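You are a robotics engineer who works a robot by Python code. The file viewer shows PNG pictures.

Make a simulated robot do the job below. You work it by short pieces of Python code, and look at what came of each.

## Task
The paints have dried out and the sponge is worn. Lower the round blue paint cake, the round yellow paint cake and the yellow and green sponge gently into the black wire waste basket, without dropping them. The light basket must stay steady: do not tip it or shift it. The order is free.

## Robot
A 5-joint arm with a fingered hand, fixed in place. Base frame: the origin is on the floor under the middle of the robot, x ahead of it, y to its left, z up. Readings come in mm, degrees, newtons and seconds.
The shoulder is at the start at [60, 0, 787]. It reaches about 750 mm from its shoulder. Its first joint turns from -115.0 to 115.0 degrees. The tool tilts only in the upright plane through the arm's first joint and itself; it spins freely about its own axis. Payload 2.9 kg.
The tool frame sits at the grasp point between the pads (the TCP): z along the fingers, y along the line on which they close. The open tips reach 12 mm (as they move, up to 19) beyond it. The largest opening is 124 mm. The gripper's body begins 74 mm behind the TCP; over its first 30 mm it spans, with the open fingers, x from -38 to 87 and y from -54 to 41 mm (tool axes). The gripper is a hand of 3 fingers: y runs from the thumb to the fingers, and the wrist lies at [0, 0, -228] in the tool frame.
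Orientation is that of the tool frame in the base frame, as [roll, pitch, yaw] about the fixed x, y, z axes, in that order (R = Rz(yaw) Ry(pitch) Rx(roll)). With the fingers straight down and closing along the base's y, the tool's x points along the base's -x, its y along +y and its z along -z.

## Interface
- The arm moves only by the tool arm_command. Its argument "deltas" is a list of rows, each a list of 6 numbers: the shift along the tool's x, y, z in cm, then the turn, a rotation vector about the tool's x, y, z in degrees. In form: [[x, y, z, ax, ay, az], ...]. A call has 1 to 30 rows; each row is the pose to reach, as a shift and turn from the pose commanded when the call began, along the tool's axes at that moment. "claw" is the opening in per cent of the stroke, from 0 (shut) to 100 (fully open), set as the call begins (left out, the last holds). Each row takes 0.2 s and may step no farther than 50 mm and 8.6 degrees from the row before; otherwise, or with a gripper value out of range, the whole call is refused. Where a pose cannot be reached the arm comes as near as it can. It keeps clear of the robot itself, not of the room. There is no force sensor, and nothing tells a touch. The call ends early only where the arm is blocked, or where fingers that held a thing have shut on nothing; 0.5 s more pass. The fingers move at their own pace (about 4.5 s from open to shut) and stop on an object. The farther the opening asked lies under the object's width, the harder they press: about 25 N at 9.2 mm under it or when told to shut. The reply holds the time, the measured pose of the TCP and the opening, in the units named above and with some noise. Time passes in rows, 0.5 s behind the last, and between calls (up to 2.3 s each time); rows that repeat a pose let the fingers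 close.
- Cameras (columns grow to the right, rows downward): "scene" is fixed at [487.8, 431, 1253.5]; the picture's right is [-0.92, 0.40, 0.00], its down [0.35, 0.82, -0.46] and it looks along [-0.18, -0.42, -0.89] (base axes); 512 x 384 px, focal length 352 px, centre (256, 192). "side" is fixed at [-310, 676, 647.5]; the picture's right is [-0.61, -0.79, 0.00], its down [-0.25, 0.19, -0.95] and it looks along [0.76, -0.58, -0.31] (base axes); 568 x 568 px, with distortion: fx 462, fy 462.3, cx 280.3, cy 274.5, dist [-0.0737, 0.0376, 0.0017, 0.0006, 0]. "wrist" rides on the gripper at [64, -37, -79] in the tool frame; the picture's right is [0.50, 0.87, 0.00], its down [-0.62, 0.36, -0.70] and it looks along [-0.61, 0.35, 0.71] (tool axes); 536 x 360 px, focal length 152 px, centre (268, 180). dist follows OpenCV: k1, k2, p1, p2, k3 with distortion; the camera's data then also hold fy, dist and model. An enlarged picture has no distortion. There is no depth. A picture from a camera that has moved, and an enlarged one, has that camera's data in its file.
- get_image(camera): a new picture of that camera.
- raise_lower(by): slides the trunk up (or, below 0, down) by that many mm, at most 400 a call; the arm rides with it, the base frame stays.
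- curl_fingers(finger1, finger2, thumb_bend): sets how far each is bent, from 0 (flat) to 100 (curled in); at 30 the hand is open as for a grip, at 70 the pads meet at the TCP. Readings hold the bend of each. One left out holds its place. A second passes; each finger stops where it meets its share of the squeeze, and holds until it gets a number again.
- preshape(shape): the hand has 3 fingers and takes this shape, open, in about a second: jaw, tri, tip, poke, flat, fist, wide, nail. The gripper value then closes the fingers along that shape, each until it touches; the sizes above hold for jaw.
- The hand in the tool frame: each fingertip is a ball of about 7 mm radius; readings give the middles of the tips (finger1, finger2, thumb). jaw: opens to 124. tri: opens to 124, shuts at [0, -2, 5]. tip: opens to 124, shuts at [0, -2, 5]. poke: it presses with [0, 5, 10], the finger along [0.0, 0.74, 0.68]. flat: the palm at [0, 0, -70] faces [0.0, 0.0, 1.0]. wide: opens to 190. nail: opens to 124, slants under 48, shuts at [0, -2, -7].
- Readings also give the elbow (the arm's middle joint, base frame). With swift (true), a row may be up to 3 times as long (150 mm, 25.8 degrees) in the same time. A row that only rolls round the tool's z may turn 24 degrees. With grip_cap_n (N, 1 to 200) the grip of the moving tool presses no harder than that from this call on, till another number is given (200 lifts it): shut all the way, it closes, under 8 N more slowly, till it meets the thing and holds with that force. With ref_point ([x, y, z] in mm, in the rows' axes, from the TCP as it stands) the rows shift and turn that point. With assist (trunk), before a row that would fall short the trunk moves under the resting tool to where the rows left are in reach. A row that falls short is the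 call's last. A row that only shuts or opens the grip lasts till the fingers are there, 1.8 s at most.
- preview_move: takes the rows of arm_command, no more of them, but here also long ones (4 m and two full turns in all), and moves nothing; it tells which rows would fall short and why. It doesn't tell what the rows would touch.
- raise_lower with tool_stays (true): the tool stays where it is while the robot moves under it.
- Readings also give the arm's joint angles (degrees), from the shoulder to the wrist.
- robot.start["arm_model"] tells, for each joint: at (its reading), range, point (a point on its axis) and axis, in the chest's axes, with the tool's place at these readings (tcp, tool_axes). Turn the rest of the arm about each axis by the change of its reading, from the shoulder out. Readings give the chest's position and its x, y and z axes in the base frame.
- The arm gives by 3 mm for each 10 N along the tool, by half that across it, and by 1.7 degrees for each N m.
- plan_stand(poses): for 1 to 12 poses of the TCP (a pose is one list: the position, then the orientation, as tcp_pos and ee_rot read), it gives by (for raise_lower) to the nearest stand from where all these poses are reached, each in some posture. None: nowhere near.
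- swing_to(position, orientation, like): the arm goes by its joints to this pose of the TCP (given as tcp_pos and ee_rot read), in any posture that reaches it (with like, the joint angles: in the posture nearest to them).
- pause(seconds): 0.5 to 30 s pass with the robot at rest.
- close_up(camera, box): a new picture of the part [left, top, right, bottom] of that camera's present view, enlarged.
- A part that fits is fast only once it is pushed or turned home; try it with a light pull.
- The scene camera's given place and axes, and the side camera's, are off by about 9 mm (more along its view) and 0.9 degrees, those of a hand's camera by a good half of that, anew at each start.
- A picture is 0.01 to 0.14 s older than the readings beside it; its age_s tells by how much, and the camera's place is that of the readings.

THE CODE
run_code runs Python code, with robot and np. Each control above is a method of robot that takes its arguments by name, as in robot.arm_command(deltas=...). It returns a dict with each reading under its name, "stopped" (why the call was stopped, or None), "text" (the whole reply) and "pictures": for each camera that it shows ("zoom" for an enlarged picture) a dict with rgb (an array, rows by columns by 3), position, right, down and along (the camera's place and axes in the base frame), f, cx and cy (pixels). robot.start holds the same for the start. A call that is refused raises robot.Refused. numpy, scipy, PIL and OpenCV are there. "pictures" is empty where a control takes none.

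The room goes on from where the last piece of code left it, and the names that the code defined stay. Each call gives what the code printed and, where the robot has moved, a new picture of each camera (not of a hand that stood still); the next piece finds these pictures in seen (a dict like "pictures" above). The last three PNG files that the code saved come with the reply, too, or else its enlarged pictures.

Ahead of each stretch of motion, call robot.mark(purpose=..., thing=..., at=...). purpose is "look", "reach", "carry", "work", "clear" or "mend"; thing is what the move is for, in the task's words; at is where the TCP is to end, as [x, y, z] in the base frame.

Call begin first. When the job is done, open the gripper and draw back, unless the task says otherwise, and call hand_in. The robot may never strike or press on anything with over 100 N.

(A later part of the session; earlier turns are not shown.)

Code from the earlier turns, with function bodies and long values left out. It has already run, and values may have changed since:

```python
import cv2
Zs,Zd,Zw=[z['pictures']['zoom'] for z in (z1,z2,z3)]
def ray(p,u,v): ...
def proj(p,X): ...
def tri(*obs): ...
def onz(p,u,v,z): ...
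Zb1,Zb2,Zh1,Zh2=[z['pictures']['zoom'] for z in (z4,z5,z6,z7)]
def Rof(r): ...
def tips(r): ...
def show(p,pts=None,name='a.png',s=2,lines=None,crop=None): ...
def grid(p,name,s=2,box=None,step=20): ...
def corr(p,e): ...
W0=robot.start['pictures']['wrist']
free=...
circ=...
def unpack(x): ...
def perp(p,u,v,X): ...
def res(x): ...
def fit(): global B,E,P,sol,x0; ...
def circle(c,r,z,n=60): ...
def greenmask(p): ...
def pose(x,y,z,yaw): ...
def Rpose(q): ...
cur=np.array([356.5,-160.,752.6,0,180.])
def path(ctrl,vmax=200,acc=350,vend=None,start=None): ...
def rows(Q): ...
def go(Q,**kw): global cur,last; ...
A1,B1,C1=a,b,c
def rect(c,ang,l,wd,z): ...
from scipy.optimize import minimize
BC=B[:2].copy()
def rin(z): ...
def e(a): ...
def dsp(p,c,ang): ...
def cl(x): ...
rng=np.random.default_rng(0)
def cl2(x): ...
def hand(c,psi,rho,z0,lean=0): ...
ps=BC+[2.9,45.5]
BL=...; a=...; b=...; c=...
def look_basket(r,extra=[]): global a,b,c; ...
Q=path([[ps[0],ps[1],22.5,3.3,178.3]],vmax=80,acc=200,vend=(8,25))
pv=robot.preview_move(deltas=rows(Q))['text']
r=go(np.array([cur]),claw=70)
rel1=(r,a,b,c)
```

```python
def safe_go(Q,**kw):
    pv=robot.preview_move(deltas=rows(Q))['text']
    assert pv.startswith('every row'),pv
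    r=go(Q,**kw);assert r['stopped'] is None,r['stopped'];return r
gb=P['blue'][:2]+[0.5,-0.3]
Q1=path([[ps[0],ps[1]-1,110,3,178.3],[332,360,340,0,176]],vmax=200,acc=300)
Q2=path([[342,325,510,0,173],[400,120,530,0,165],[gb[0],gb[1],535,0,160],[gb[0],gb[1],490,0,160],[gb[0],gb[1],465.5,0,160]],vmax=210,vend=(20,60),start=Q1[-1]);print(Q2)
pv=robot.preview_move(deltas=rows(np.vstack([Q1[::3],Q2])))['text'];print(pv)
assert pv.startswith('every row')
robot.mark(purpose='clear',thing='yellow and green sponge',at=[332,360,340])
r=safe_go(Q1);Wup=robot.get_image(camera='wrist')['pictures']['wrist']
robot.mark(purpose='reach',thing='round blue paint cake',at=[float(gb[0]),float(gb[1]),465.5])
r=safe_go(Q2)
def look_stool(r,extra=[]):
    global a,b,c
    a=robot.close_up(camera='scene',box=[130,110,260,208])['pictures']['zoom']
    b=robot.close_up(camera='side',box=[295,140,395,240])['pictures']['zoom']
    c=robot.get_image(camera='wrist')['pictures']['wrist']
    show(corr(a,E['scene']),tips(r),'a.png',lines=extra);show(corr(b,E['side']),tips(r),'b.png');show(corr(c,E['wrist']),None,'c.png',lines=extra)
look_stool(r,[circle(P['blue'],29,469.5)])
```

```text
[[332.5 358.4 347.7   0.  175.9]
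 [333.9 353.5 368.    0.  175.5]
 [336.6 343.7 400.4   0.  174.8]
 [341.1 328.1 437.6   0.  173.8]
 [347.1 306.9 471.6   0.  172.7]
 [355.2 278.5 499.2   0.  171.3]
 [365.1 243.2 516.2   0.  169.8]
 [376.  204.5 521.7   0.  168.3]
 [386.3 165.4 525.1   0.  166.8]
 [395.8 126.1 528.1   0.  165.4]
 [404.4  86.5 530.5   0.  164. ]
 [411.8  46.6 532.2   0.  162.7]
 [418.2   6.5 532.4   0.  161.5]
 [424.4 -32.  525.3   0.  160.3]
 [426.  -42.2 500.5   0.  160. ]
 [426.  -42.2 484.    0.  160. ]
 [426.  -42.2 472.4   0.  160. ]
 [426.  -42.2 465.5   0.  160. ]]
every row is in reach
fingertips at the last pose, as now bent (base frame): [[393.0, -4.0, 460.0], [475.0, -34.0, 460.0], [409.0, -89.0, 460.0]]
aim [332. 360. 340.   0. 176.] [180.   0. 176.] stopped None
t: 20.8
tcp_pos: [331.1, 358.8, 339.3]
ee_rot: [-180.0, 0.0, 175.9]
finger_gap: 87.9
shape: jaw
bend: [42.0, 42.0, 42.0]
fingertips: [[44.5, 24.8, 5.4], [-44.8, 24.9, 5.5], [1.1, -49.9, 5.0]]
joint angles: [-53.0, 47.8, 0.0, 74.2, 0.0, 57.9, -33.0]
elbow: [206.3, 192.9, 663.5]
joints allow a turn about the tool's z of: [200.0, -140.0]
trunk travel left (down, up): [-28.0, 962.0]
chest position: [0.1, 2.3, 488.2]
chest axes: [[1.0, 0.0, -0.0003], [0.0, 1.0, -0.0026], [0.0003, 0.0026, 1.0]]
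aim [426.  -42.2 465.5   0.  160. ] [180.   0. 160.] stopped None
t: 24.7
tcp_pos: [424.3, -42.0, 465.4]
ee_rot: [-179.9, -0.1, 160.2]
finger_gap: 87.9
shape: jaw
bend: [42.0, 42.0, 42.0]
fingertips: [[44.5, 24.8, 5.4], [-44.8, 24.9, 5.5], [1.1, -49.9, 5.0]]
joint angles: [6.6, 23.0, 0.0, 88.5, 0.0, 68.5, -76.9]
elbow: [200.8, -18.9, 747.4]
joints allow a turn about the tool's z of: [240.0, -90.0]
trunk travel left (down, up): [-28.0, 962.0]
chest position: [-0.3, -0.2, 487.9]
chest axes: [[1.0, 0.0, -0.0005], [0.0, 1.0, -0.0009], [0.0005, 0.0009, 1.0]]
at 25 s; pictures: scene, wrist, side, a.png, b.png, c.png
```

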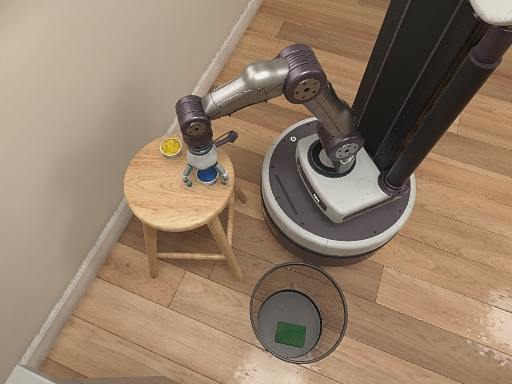

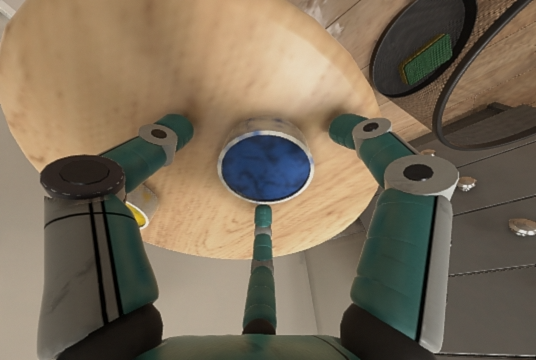

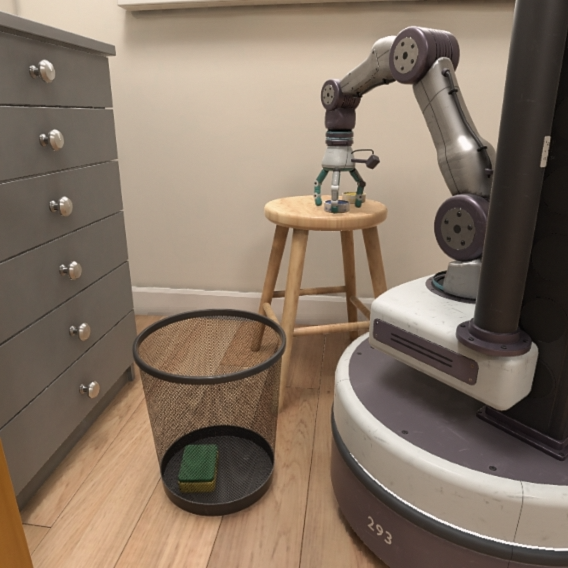

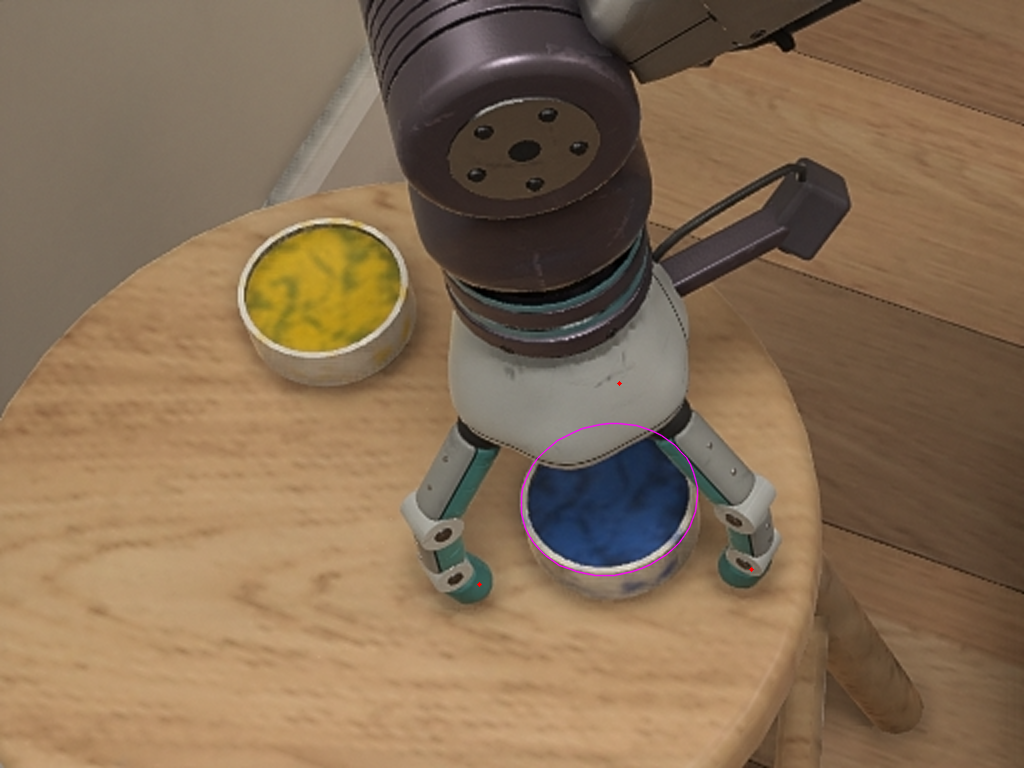

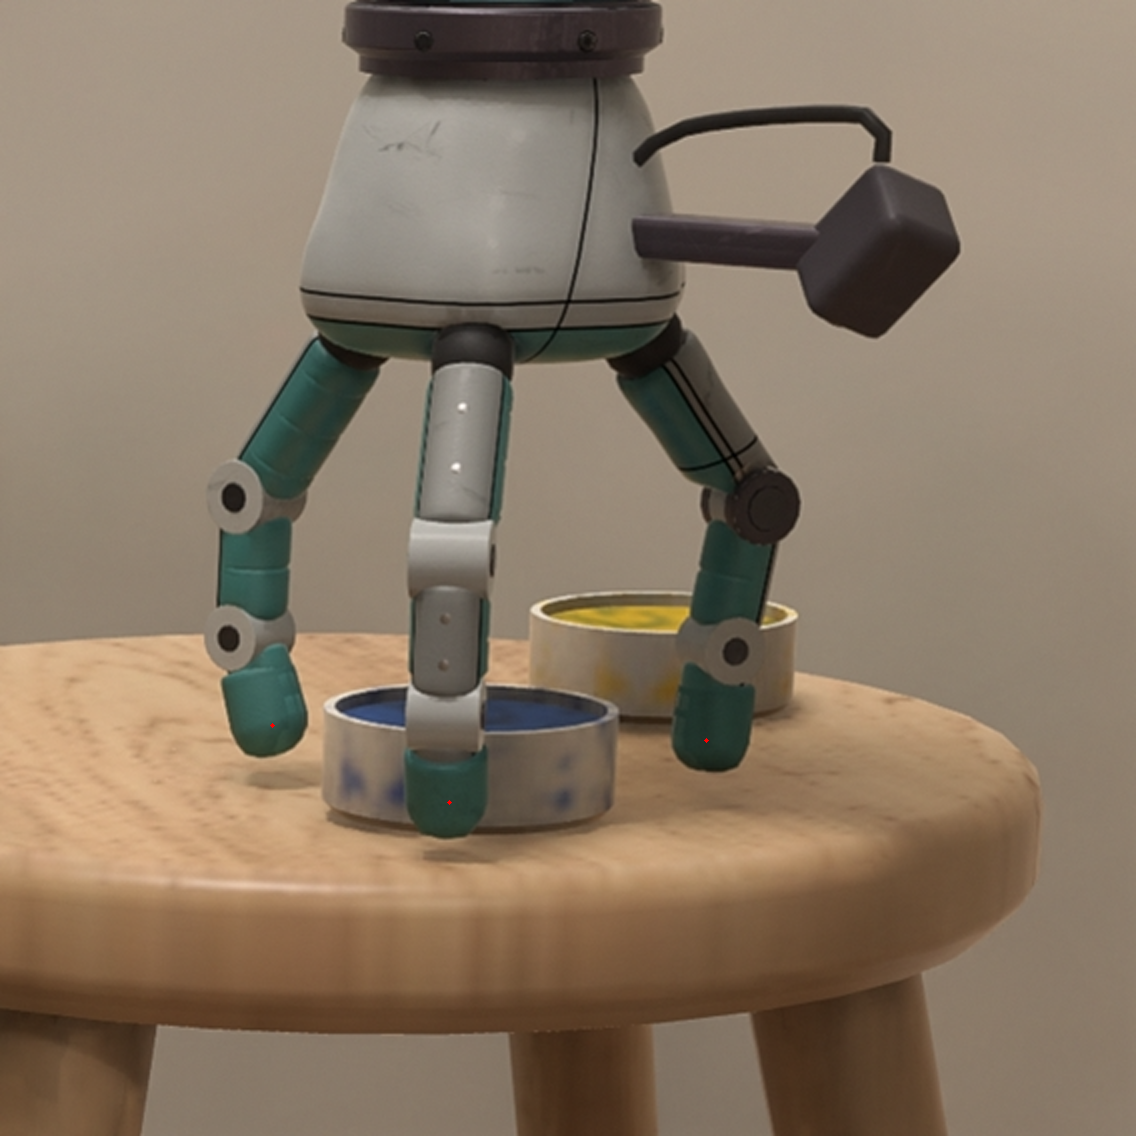

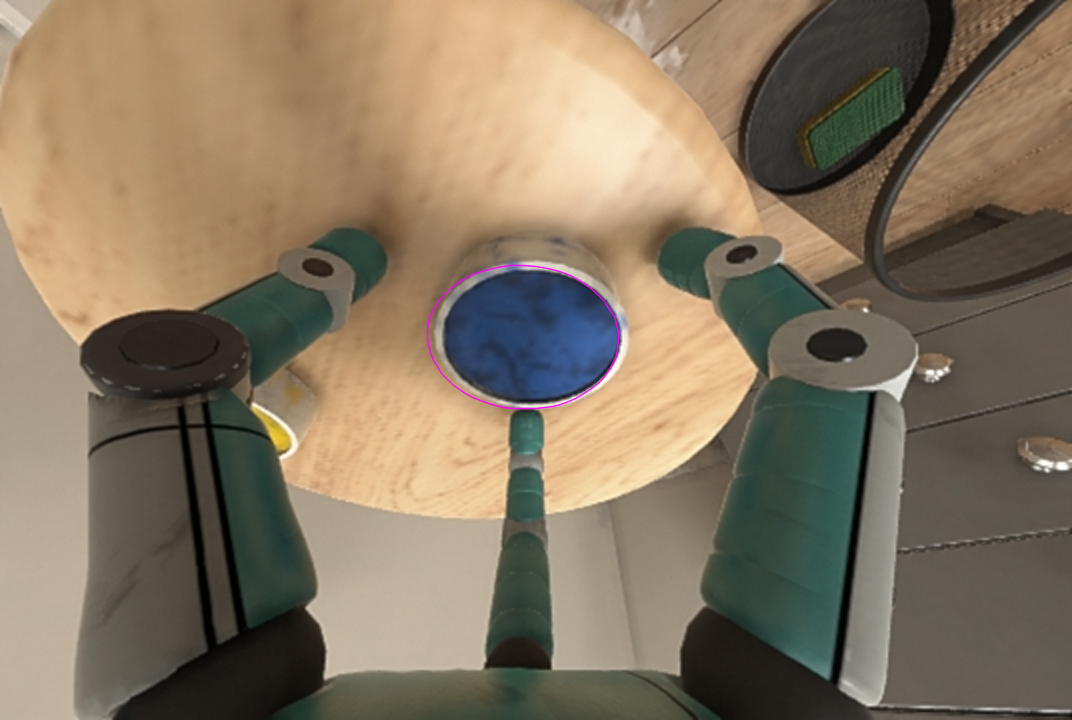

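```python
r=go(np.array([cur]),claw=38,grip_cap_n=12)
look_stool(r,[circle(P['blue'],29,469.5)]);heldB=c
a=robot.close_up(camera='scene',box=[245,285,341,357])['pictures']['zoom'];ca=corr(a,E['scene'])
m=greenmask(ca);ct=max(cv2.findContours(m.astype(np.uint8),0,1)[0],key=len)[:,0]+.5
X=np.array([onz(ca,u_,v_,34) for u_,v_ in ct]);rc=cv2.minAreaRect(X[:,:2].astype(np.float32));print(rc,ps-9.5*e(148.3))
show(ca,None,'a.png',lines=BL[1:]+[circle(BC+[17.2,-39.7],29,23),circle(BC+[-43,-3.2],29,23)])
```

```text
aim [426.  -42.2 465.5   0.  160. ] [180.   0. 160.] stopped None
t: 26.1
tcp_pos: [424.2, -42.0, 465.5]
ee_rot: [-179.9, 0.0, 160.2]
finger_gap: 52.5
shape: jaw
bend: [53.0, 53.0, 53.0]
fingertips: [[29.0, 16.9, 4.4], [-27.9, 16.1, 4.8], [0.1, -32.0, 5.8]]
joint angles: [6.6, 23.0, 0.0, 88.6, 0.0, 68.5, -76.9]
elbow: [200.8, -18.9, 747.4]
joints allow a turn about the tool's z of: [240.0, -90.0]
trunk travel left (down, up): [-28.0, 962.0]
chest position: [-0.3, -0.1, 487.9]
chest axes: [[1.0, 0.0, -0.0005], [0.0, 1.0, -0.0009], [0.0005, 0.0009, 1.0]]
((343.3871154785156, 369.7825622558594), (64.74140167236328, 94.42503356933594), 55.29595947265625) [340.5 376.6]
at 26 s; pictures: scene, wrist, side, b.png, c.png, a.png
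```

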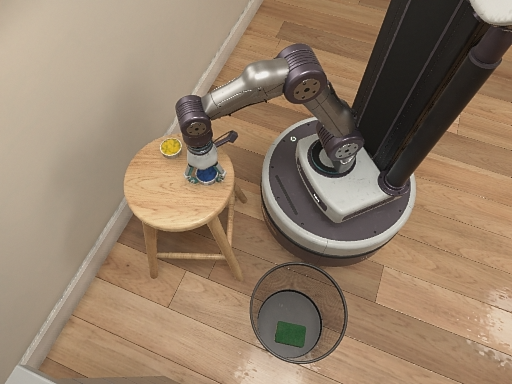

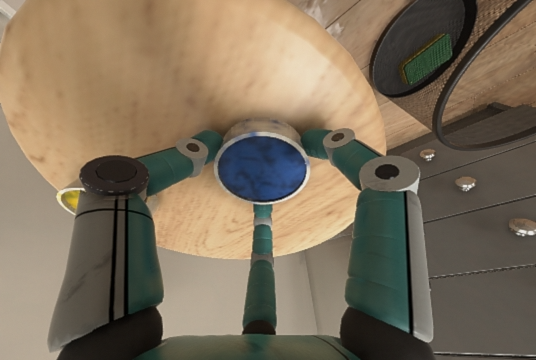

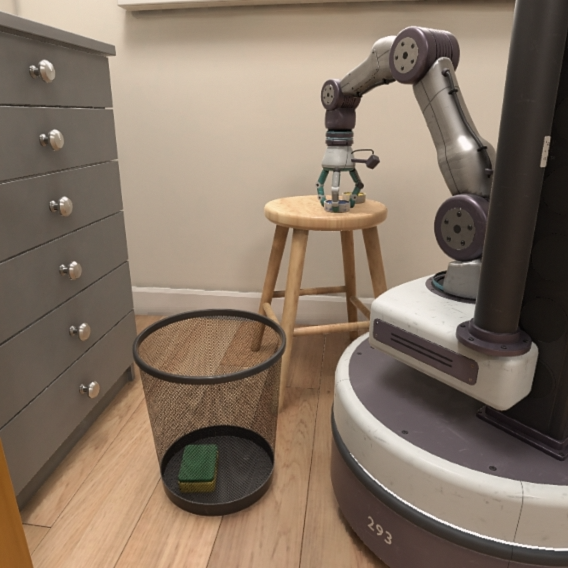

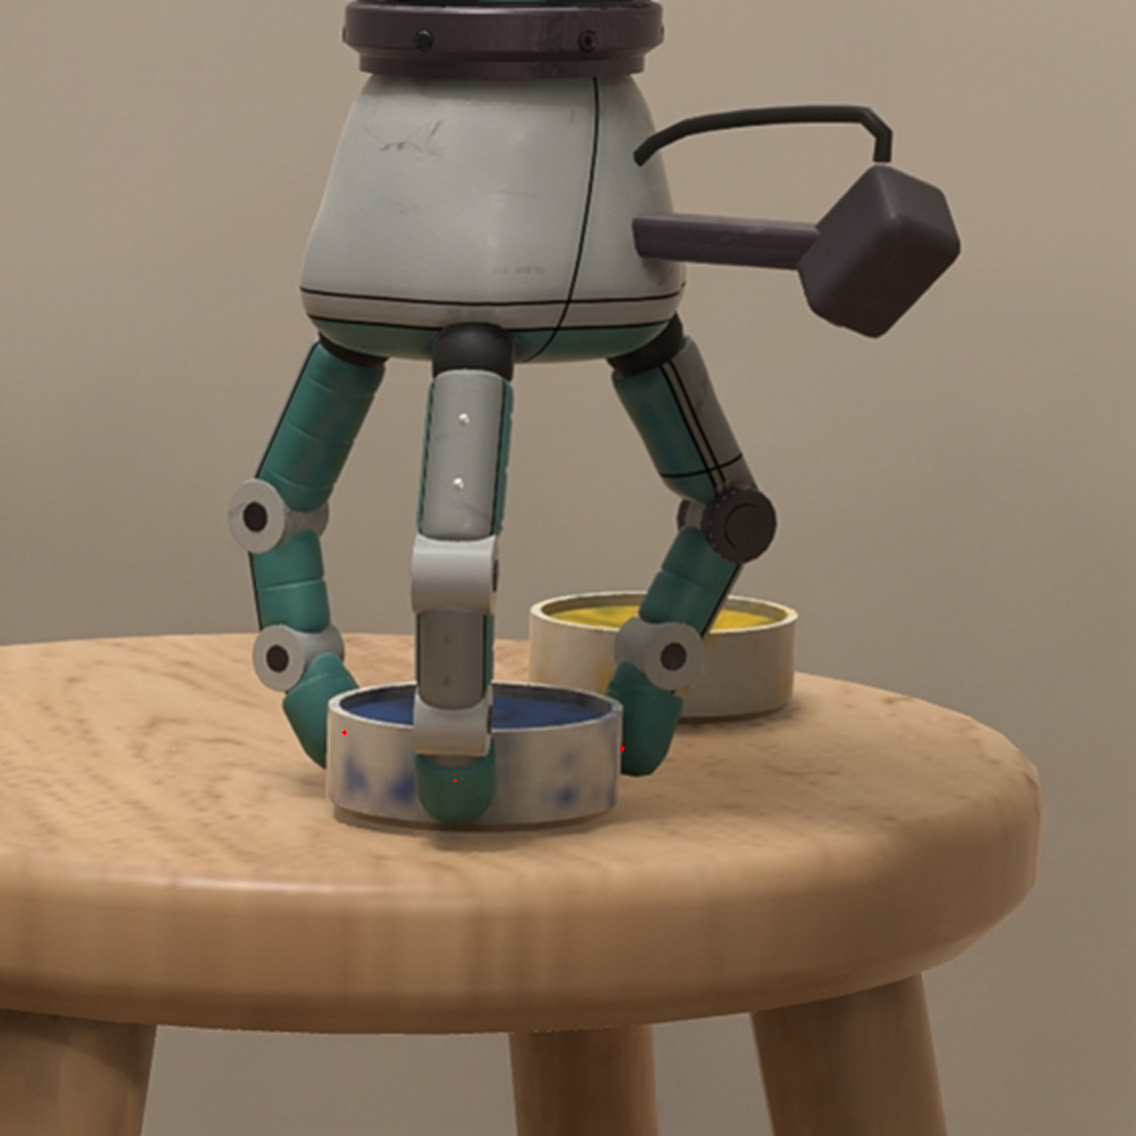

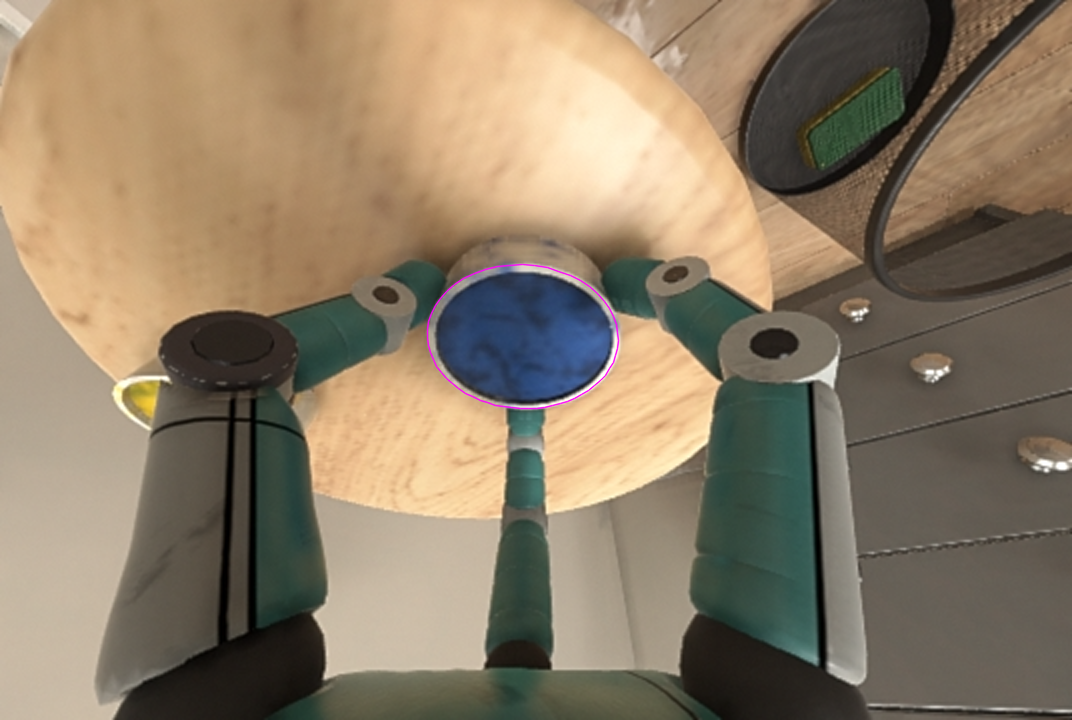

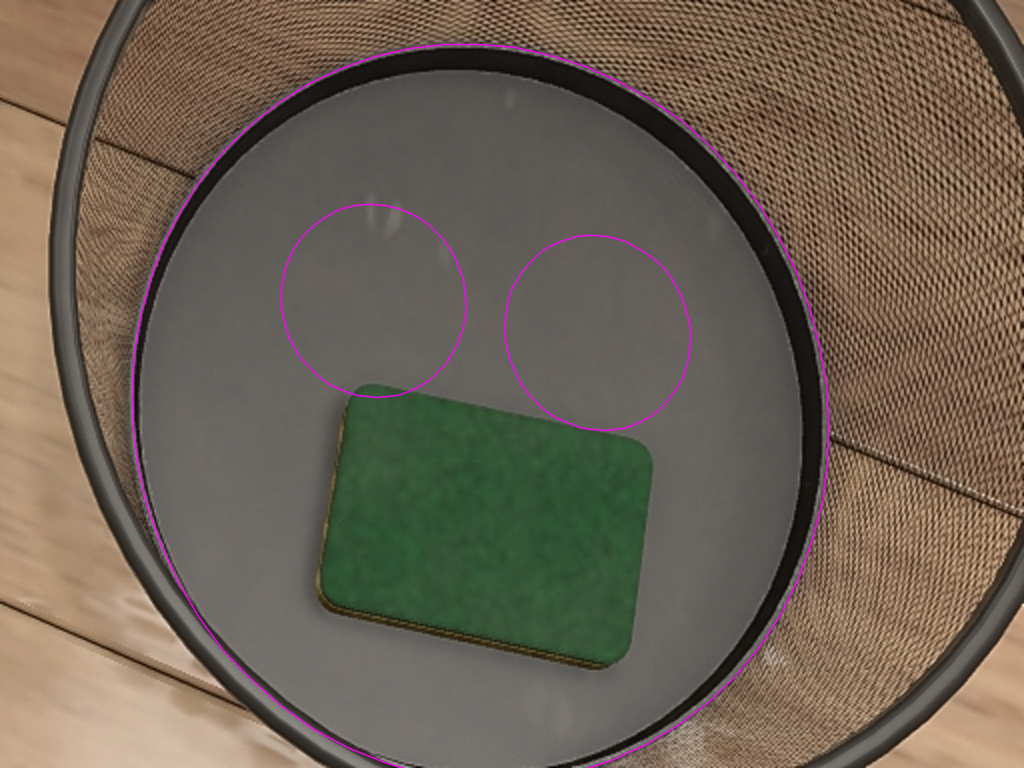

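```python
R00=Rof(robot.start);mp=R00.T@(W0['position']-np.array(robot.start['tcp_pos']));mR=R00.T@np.stack([W0['right'],W0['down'],W0['along']],1);print(mp)
def wcam(q,like=W0):
    p=dict(like);R=Rpose(q);p['position']=np.array(q[:3])+R@mp;p['right'],p['down'],p['along']=(R@mR).T;return p
def tp(q,t): return np.array(q[:3])+Rpose(q)@np.array(t)
def drum(q,h=33.):
    az=np.arctan2(q[1],q[0]-60);return tp(q,[0,0,-228])+h*np.array([-np.sin(az),np.cos(az),0])
Z=lambda cam,box: robot.close_up(camera=cam,box=box)['pictures']['zoom']
q0=[356.5,-160,752.6,0,180];q1=[564.2,-77.2,525,4,153.3];q2=[566.2,-77.2,469.5,4,153.3];q3=[332.4,381.6,385,3.3,178.3];q4=[332.4,381.6,85,3.3,178.3];q5=[332.4,381.6,22.5,3.3,178.3];q6=[426,-42.2,465.5,0,160]
f0=robot.start['fingertips'];f1=[[52.2,30.3,4.8],[-52.7,30.5,4.8],[0,-60.6,4.7]];f5=[[44.5,24.8,5.4],[-44.8,24.9,5.5],[1.1,-49.9,5.0]]
A6=Z('scene',[130,110,260,208]);B6=Z('side',[295,140,395,240]);A2=Z('scene',[95,120,215,210]);SD=robot.start['pictures']['side']
K=[('scene',Zh1,tp(q0,f0[0]),735,438,1),('scene',Zh1,tp(q0,f0[1]),256,578,1),('scene',Zh1,tp(q0,f0[2]),361,237,1),
('side',Zh2,tp(q0,f0[0]),802,778,1),('side',Zh2,tp(q0,f0[1]),272,836,1),('side',Zh2,tp(q0,f0[2]),882,842,1),
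('wrist',wcam(q0),tp(q0,f0[0]),760,224,1.5),('wrist',wcam(q0),tp(q0,f0[1]),527,444,1),('wrist',wcam(q0),tp(q0,f0[2]),280,222,1.5),
('wrist',wcam(q0),tp(q0,f5[0]),689,258,1.5),('wrist',wcam(q0),tp(q0,f5[1]),526,426,1),('wrist',wcam(q0),tp(q0,f5[2]),357,257,1.5),
('scene',A1,tp(q1,f1[0]),629,573,1.2),('scene',A1,tp(q1,f1[1]),281,543,1.2),('side',B1,tp(q1,f1[0]),415,587,1.2),('side',B1,tp(q1,f1[1]),313,499,1.2),('side',B1,tp(q1,f1[2]),770,541,1.2),
('side',C1,drum(q1),295,412,1.5),('scene',A2,drum(q2),293,135,1.5),('scene',A6,drum(q6),524,151,1.5),
('side',SD,drum(q3),360,291,2),('side',Zb2,drum(q4),471,221,1.2),('side',Zb2,drum(q5),484,396,1.2),
('scene',Zb1,drum(q5,0),539,492,1.5),('scene',Zb1,drum(q4,0),556,464,1.5),
('side',Zb2,tp(q5,f5[2]),624,845,2),('scene',Zb1,tp(q5,f5[0]),580,564,2),
('scene',A6,tp(q6,f5[0]),742,566,1.2),('scene',A6,tp(q6,f5[1]),470,581,1.2),('side',B6,tp(q6,f5[0]),446,802,1.2),('side',B6,tp(q6,f5[1]),270,722,1.2),('side',B6,tp(q6,f5[2]),712,738,1.2)]
known=[(c_,p,X,u_/2,v_/2,s) for c_,p,X,u_,v_,s in K]
for k in('blue','yel'): free[k][2]=('wrist',wcam(q0,Zw))+free[k][2][2:]
free['spot']=free['spot'][:2]+[('wrist',wcam(q4),272/2,87/2),('wrist',wcam(q5),112/2,120/2)]
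circ['band']=circ['band'][:2]+[('wrist',wcam(q5),[(980,10),(900,190),(830,285),(560,463),(440,477),(330,465),(20,365)]),('wrist',wcam(q4),[(748,20),(730,165),(700,235),(20,5),(100,150),(200,252)])]
circ['in']=circ['in'][:2]+[('wrist',wcam(q5),[(823,20),(797,140),(10,222),(100,297)]),('wrist',wcam(q4),[(700,20),(690,150),(650,243),(120,5),(170,135),(290,268)])]
circ['rim']=circ['rim'][:2]+[('wrist',wcam(q3),[(738,20),(715,150),(665,252),(105,5),(180,160),(290,275)])]
fit();print(sol.fun)
BC=B[:2].copy();BL=[circle(BC,B[2],B[3]),circle(BC,B[4],B[5])]
ca=corr(a,E['scene']);X=np.array([onz(ca,u_,v_,35) for u_,v_ in ct]);rc=cv2.minAreaRect(X[:,:2].astype(np.float32));print(rc)
show(corr(wcam([332,360,340,0,176],Wup),E['wrist']),None,'a.png',lines=BL+[rect(np.array(rc[0]),rc[2]+90,95,64,35.5)])
show(corr(wcam(q5,rel1[3]),E['wrist']),None,'b.png',lines=BL[1:]+[rect(np.array(rc[0]),rc[2]+90,95,64,z) for z in(4.5,35.5)])
```

```text
[ 63.2 -37.2 -78.2]
cost 103.00285482971285 205
{'scene': [-1.7, -4.66, -2.0, -0.05, -0.08, -0.28], 'side': [5.05, 1.46, 0.09, -0.59, -0.37, 0.01], 'wrist': [2.56, 1.93, 11.44, 0.15, 0.38, -0.24]}
[327.5 339.1 125.8 283.3 107.2  30.1 104.9   5.4] [0.6 0.5 0.3 0.5 0.3 0.5 0.5 0.8]
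{'blue': array([425.1, -41.3, 468.8]), 'yel': array([ 487.6, -158.4,  468.9]), 'spot': array([328.3, 276.2,   5. ])} [0.6 0.7 0.7 0.7 0.7 0.7 1.1 1.  1.1]
[-0.3 -0.9 -0.2 -0.1 -0.1 -0.5  1.   0.3  0.  -1.1 -0.7  0.   0.9  0.6  2.1  0.4  1.2 -0.7  0.5 -1.   0.9 -0.6 -0.2  0.3 -0.7 -0.3  0.6 -0.3 -0.2
  0.  -0.7 -0.7 -0.8  0.2  0.1 -0.7  0.5  1.   0.8 -0.4  1.   0.2  0.7  1.1 -0.   0.2  0.5  0.4 -1.   0.6 -0.8  0.1  1.7 -0.4  0.4  0.1 -0.  -0.1
  0.2 -0.1  0.  -0.1  0.6  0.   0.   0.1  0.7  0.7  0.4 -0.1 -0.1  0.1  0.5  1.1 -0.9  0.4  0.9 -0.7  0.7  1.5  0.5 -0.1  0.6 -0.6  0.5  0.4  0.4
 -1.6 -6.9  0.6 -1.5 -4.6  0.5  0.9  0.9  0.4  1.1  0.3 -0.2  0.   0.7 -0.4 -0.2  0.2 -0.1  0.1  0.   0.2 -0.1 -0.1 -0.   1.1  1.  -0.1  0.1 -0.2
  0.1 -0.4 -0.3 -0.4  0.2  0.5  0.3 -0.1 -0.5  0.4  0.   0.1 -0.5  0.1  0.4  0.1 -0.4  0.5 -0.   0.3 -0.1  0.4 -0.1 -0.2  0.   0.2 -0.2  0.3  0.4
  1.4  0.1 -1.2  1.9  1.6 -0.4 -1.1  0.3 -1.7 -0.4 -1.  -0.6  0.3  1.2 -1.8 -1.  -0.2  1.2 -2.2  1.6  1.6  0.7  0.4 -1.   0.2  1.1 -0.  -0.1  0.4
 -0.8  0.8  0.1 -1.1  0.6 -0.6  2.9 -0.7  1.4  1.4 -2.3 -0.1 -3.1 -1.  -0.1  0.4  1.   1.1  0.7 -0.7 -0.4 -0.5  1.8  0.5  0.7 -0.5 -1.3  1.1 -2.9
 -0.1 -0.5]
((341.19146728515625, 372.380126953125), (64.75057220458984, 94.48490905761719), 55.63983917236328)
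at 26 s; pictures: a.png, b.png
```

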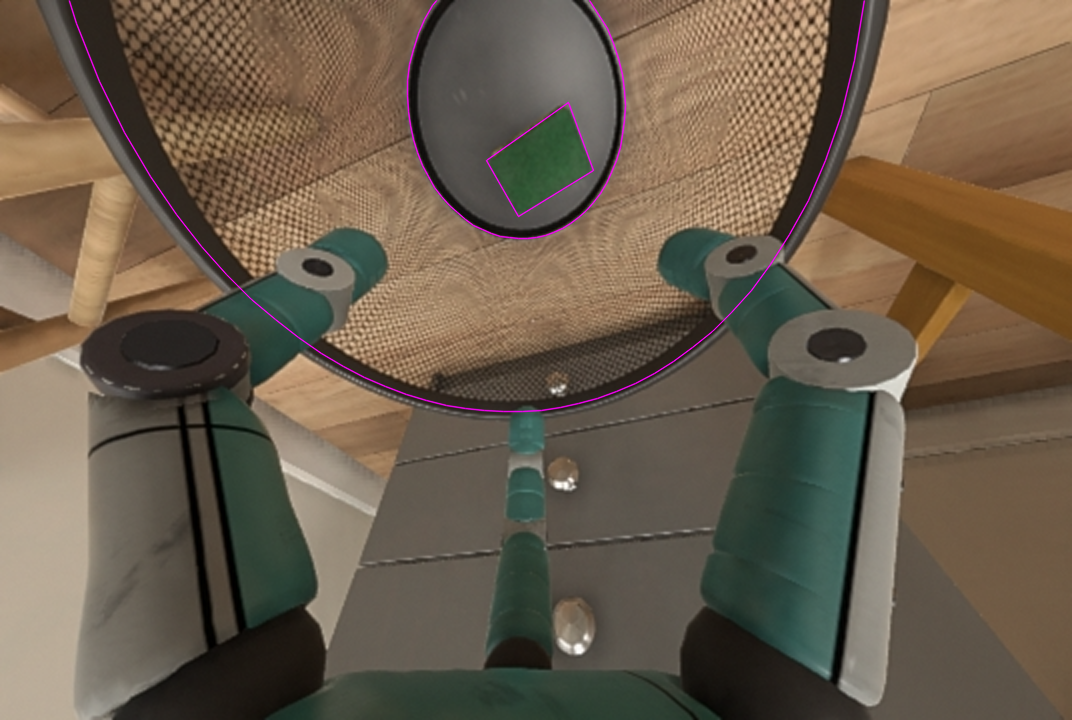

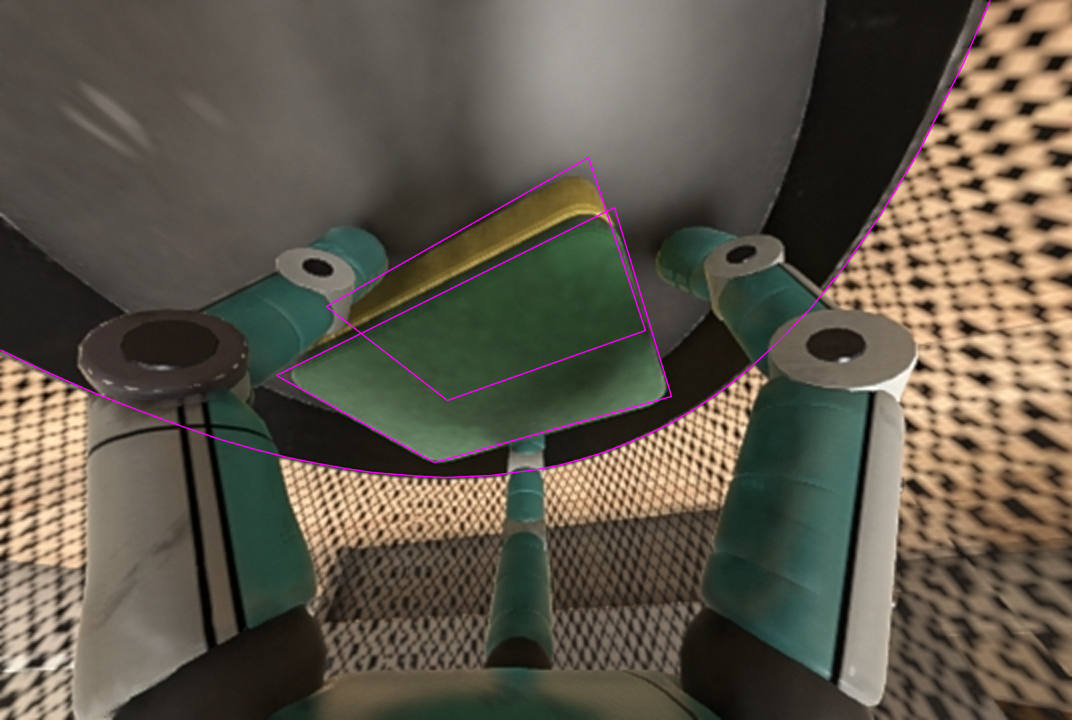

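```python
known=[k for i,k in enumerate(known) if i not in (23,24)]
fit();BC=B[:2].copy();BL=[circle(BC,B[2],B[3]),circle(BC,B[4],B[5])]
ca=corr(a,E['scene']);X=np.array([onz(ca,u_,v_,35) for u_,v_ in ct]);rc=cv2.minAreaRect(X[:,:2].astype(np.float32));print(rc)
sc=np.array(rc[0]);sa=rc[2]+90
def cl3(x):
    A_,pa,B_,pb=BC+x[0:2],x[2],BC+x[3:5],x[5];wall=[]
    H=[hand(A_,pa,40.5,20),hand(B_,pb,40.5,20)]
    for h in H: wall+=[rin(z)-np.linalg.norm(p-BC)-r_ for p,r_,z,_ in h]
    ob=[dsp(A_,sc,sa)-29,dsp(B_,sc,sa)-29,np.linalg.norm(A_-B_)-58]
    for h in H: ob+=[dsp(p,sc,sa)-r_ for p,r_,z,k in h if k]
    ob+=[np.linalg.norm(p-A_)-29-r_ for p,r_,z,k in H[1] if k==1]
    return np.array(wall),np.array(ob)
out=[]
for i in range(60):
    xi=np.r_[rng.normal(-20,30,2),rng.uniform(100,290),rng.normal(-20,30,2),rng.uniform(100,290),0]
    o=minimize(lambda x:-x[6],xi,constraints=[dict(type='ineq',fun=lambda x:np.r_[cl3(x)[0]-x[6],cl3(x)[1]-np.r_[3.5,3.5,4,[1]*12,2.5,2.5,2.5]])],bounds=([(-70,70)]*2+[(80,305)])*2+[(-50,50)],method='SLSQP',options=dict(maxiter=100))
    if o.success: out.append(np.round(np.r_[o.x[:6],cl3(o.x)[0].min()],1))
out=np.unique(out,axis=0);out=out[np.argsort(-out[:,6])];print(out[:12]);print(cl3(out[0]))
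```

```text
cost 54.837395371400426 199
{'scene': [-4.11, -0.58, -6.05, 0.12, 0.11, -0.07], 'side': [3.93, 2.51, -1.01, -0.54, -0.35, 0.08], 'wrist': [3.02, 2.24, 11.94, 0.13, 0.4, -0.08]}
[328.2 340.6 126.  282.9 107.4  29.6 105.2   5.1] [0.6 0.5 0.3 0.6 0.3 0.6 0.5 0.8]
{'blue': array([425.1, -40.3, 468.9]), 'yel': array([ 487.3, -157.7,  469.2]), 'spot': array([328.4, 277.4,   4.7])} [0.6 0.7 0.7 0.7 0.7 0.7 1.1 1.  1.2]
((342.13262939453125, 374.4225158691406), (64.89065551757812, 94.66239166259766), 55.36567306518555)
[[-44.1  -4.5 266.6  11.4 -42.9 144.2   9.8]
 [ 11.4 -42.9 144.2 -44.1  -4.5 266.6   9.8]
 [-10.2 -50.1 108.5 -48.6  -1.4 266.6   7.7]
 [-48.6  -1.4 266.6 -10.2 -50.1 108.5   7.7]
 [ 16.5 -45.7 145.  -42.8 -27.8 303.    7.7]
 [ 23.6 -48.1 147.9 -37.1 -35.6  80.    4.7]
 [-37.1 -35.6  80.   23.6 -48.1 147.9   4.7]
 [-23.8 -41.6 305.  -61.1   7.9 262.6  -1.6]
 [-63.1  10.  261.  -27.  -46.2 305.   -3.6]
 [-52.5 -25.   80.   22.7 -47.9  81.7  -8. ]
 [ 29.9 -64.9 144.7 -16.3 -23.7 146.2 -10.5]
 [-70.    4.6 266.4 -15.2 -24.4 264.2 -11.6]]
(array([ 20.3,  16.5,   9.9,  27.1,  23.7,  17.5,  89.1,  90.3,  86. ,  11.8,  50.7,  29.3, 102.7,  55.1,  28.5,  89. ,  90.2,  86. ,  27.1,  23.7,
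        17.5,  20.2,  16.4,   9.8,  11.7,  98.7,  59.1,  47.2,  29.7,  30. ]), array([ 3.5,  3.6,  9.5, 65.5, 69.9, 14.5, 15.9,  4. ,  1. ,  4.1,  1.1, 27.1, 29.4, 65.5, 69.9,  2.4, 68.3, 41.5]))
at 26 s; pictures: none, as the robot has not moved
```

```python
pb=BC+[11.6,-43.3]
Q=path([[gb[0]-2,gb[1]+2,520,0,160],[385,130,525,0,152],[pb[0],pb[1],500,0,144.2],[pb[0],pb[1],300,0,144.2],[pb[0],pb[1],70,0,144.2]],vmax=210,acc=320);print(Q)
robot.mark(purpose='carry',thing='round blue paint cake',at=[float(pb[0]),float(pb[1]),20.])
r=safe_go(Q);look_basket(r,[circle(pb,29,5)])
```

```text
[[425.7 -41.6 472.4   0.  160. ]
 [423.8 -35.4 490.6   0.  159.7]
 [417.9 -12.3 511.    0.  158.7]
 [408.8  26.1 521.2   0.  156.9]
 [399.5  66.4 522.9   0.  155. ]
 [389.9 106.7 522.3   0.  153.1]
 [379.9 146.9 520.1   0.  151.2]
 [369.6 186.8 516.1   0.  149.4]
 [358.9 226.4 510.    0.  147.5]
 [349.2 262.4 492.7   0.  145.8]
 [342.6 286.7 460.3   0.  144.7]
 [340.  296.4 420.3   0.  144.2]
 [339.8 297.3 378.9   0.  144.2]
 [339.8 297.3 337.4   0.  144.2]
 [339.8 297.3 296.    0.  144.2]
 [339.8 297.3 254.5   0.  144.2]
 [339.8 297.3 213.1   0.  144.2]
 [339.8 297.3 171.7   0.  144.2]
 [339.8 297.3 130.5   0.  144.2]
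 [339.8 297.3  97.9   0.  144.2]
 [339.8 297.3  77.8   0.  144.2]
 [339.8 297.3  70.    0.  144.2]]
aim [339.8 297.3  70.    0.  144.2] [180.    0.  144.2] stopped None
t: 31.0
tcp_pos: [338.8, 297.7, 69.2]
ee_rot: [180.0, 0.1, 144.1]
finger_gap: 52.3
shape: jaw
bend: [53.0, 53.0, 53.0]
fingertips: [[29.0, 16.9, 4.4], [-27.9, 16.1, 4.8], [0.1, -32.0, 5.8]]
joint angles: [-46.8, 81.6, 0.0, 77.7, 0.0, 20.6, -7.3]
elbow: [264.7, 215.2, 498.3]
joints allow a turn about the tool's z of: [180.0, -160.0]
trunk travel left (down, up): [-28.0, 962.0]
chest position: [0.7, 2.2, 488.6]
chest axes: [[1.0, 0.0, -0.0006], [0.0, 1.0, -0.0026], [0.0006, 0.0026, 1.0]]
at 31 s; pictures: scene, wrist, side, a.png, b.png, c.png
```

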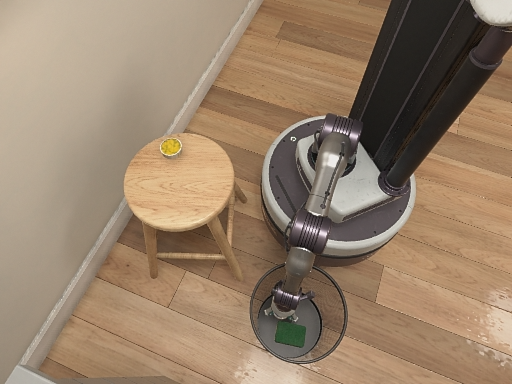

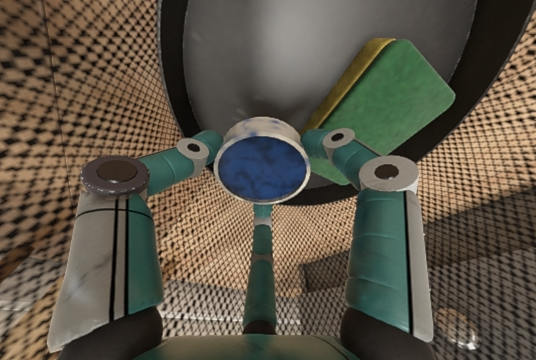

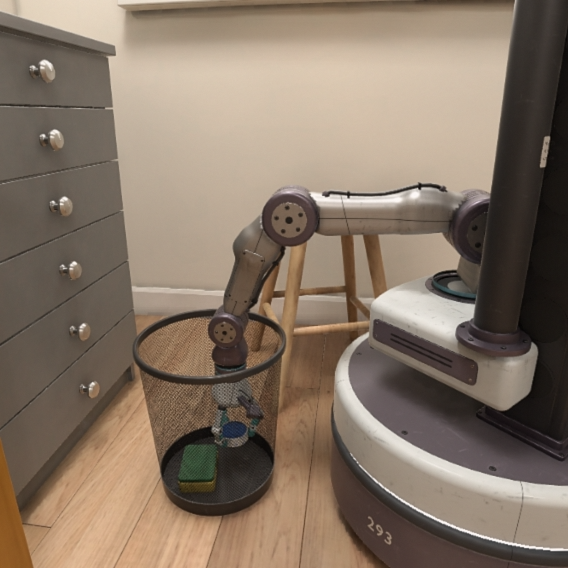

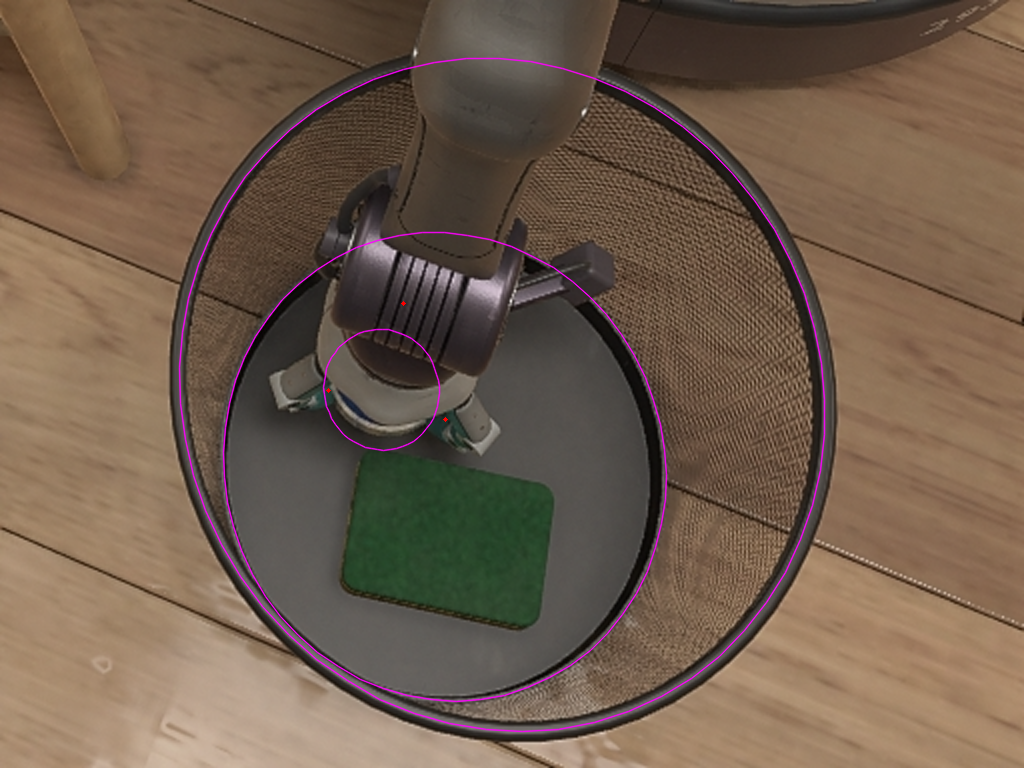

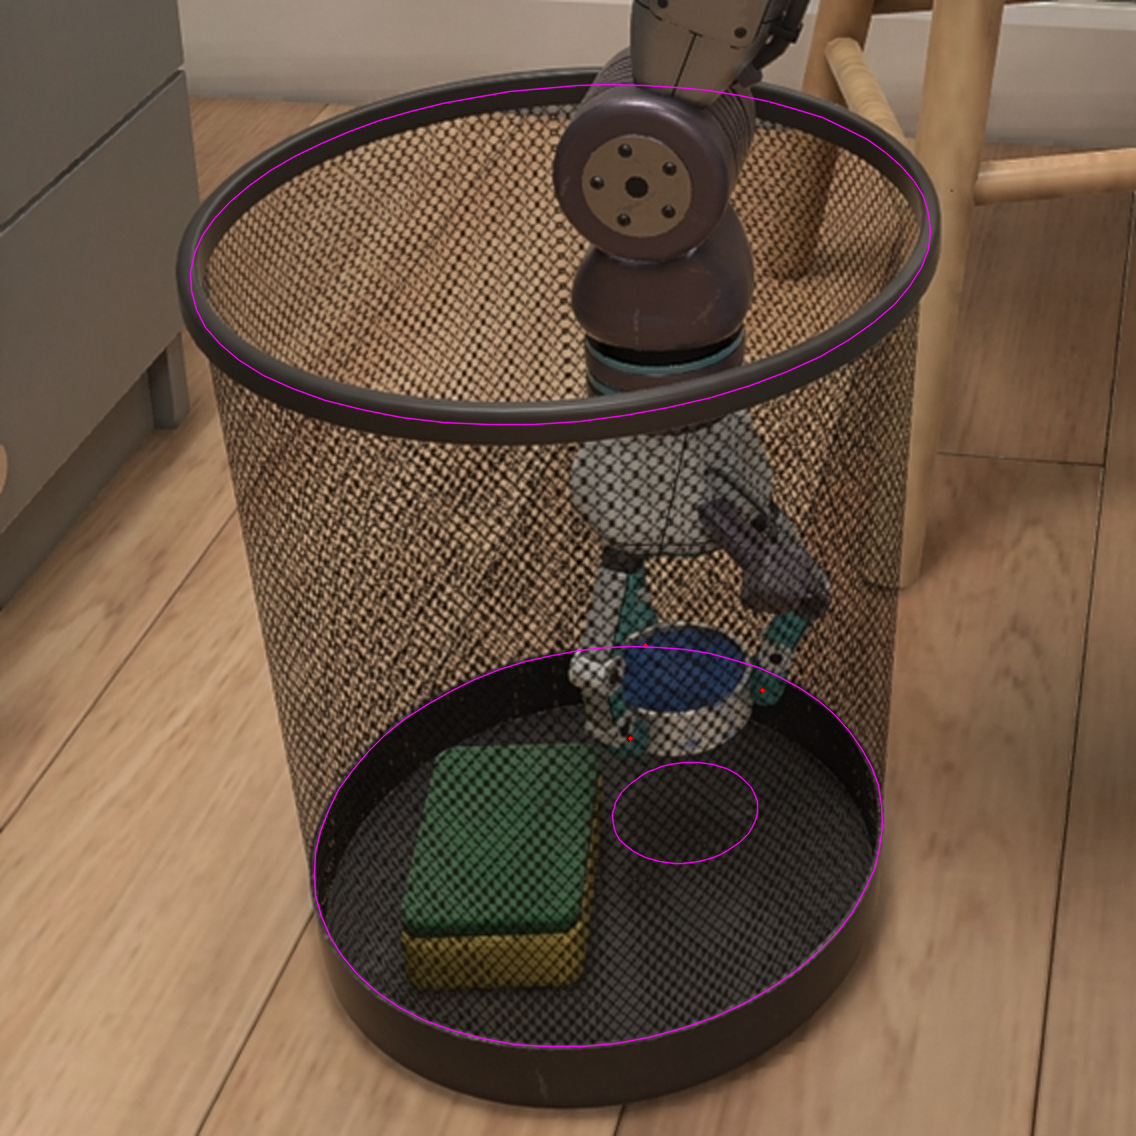

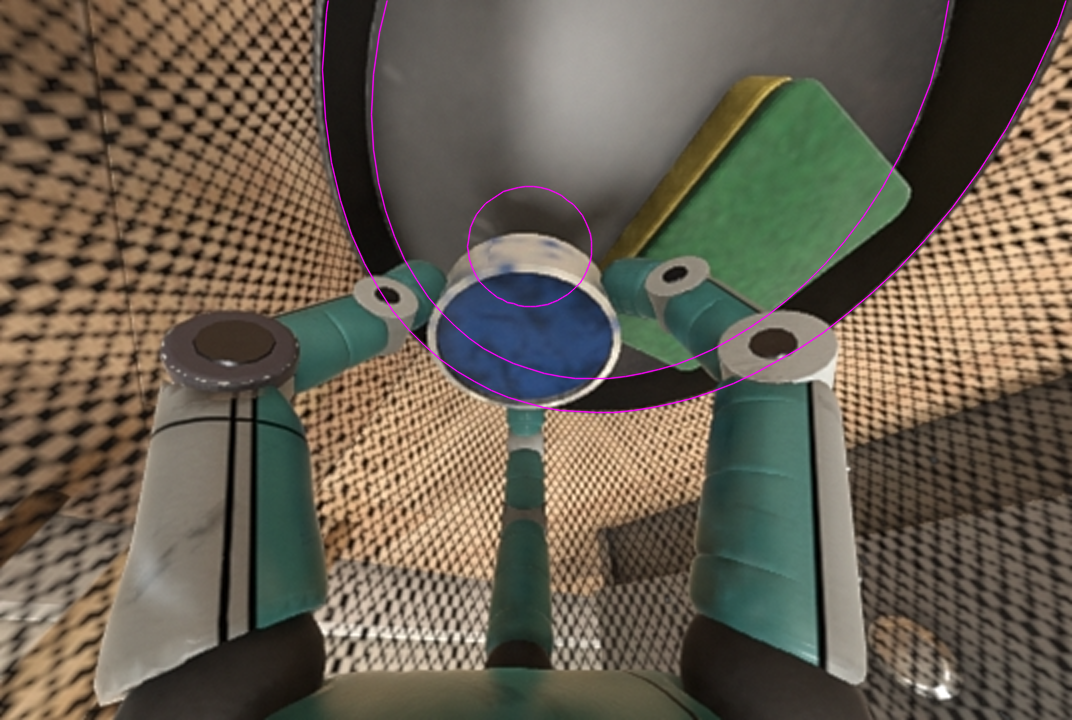

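```python
r=safe_go(path([[pb[0],pb[1],20.2,0,144.2]],vmax=70,acc=200,vend=(8,20)));look_basket(r)
```

```text
aim [339.8 297.3  20.2   0.  144.2] [180.    0.  144.2] stopped None
t: 32.9
tcp_pos: [340.2, 296.5, 19.6]
ee_rot: [180.0, 0.1, 144.1]
finger_gap: 52.2
shape: jaw
bend: [53.0, 53.0, 53.0]
fingertips: [[29.0, 16.9, 4.4], [-27.9, 15.8, 3.9], [0.1, -32.0, 5.8]]
joint angles: [-46.8, 91.6, 0.0, 66.8, 0.0, 21.4, -7.4]
elbow: [259.0, 212.6, 449.6]
joints allow a turn about the tool's z of: [180.0, -160.0]
trunk travel left (down, up): [-28.0, 962.0]
chest position: [0.6, 2.1, 488.7]
chest axes: [[1.0, 0.0, -0.0005], [0.0, 1.0, -0.0025], [0.0005, 0.0025, 1.0]]
at 33 s; pictures: scene, wrist, side, a.png, b.png, c.png
```

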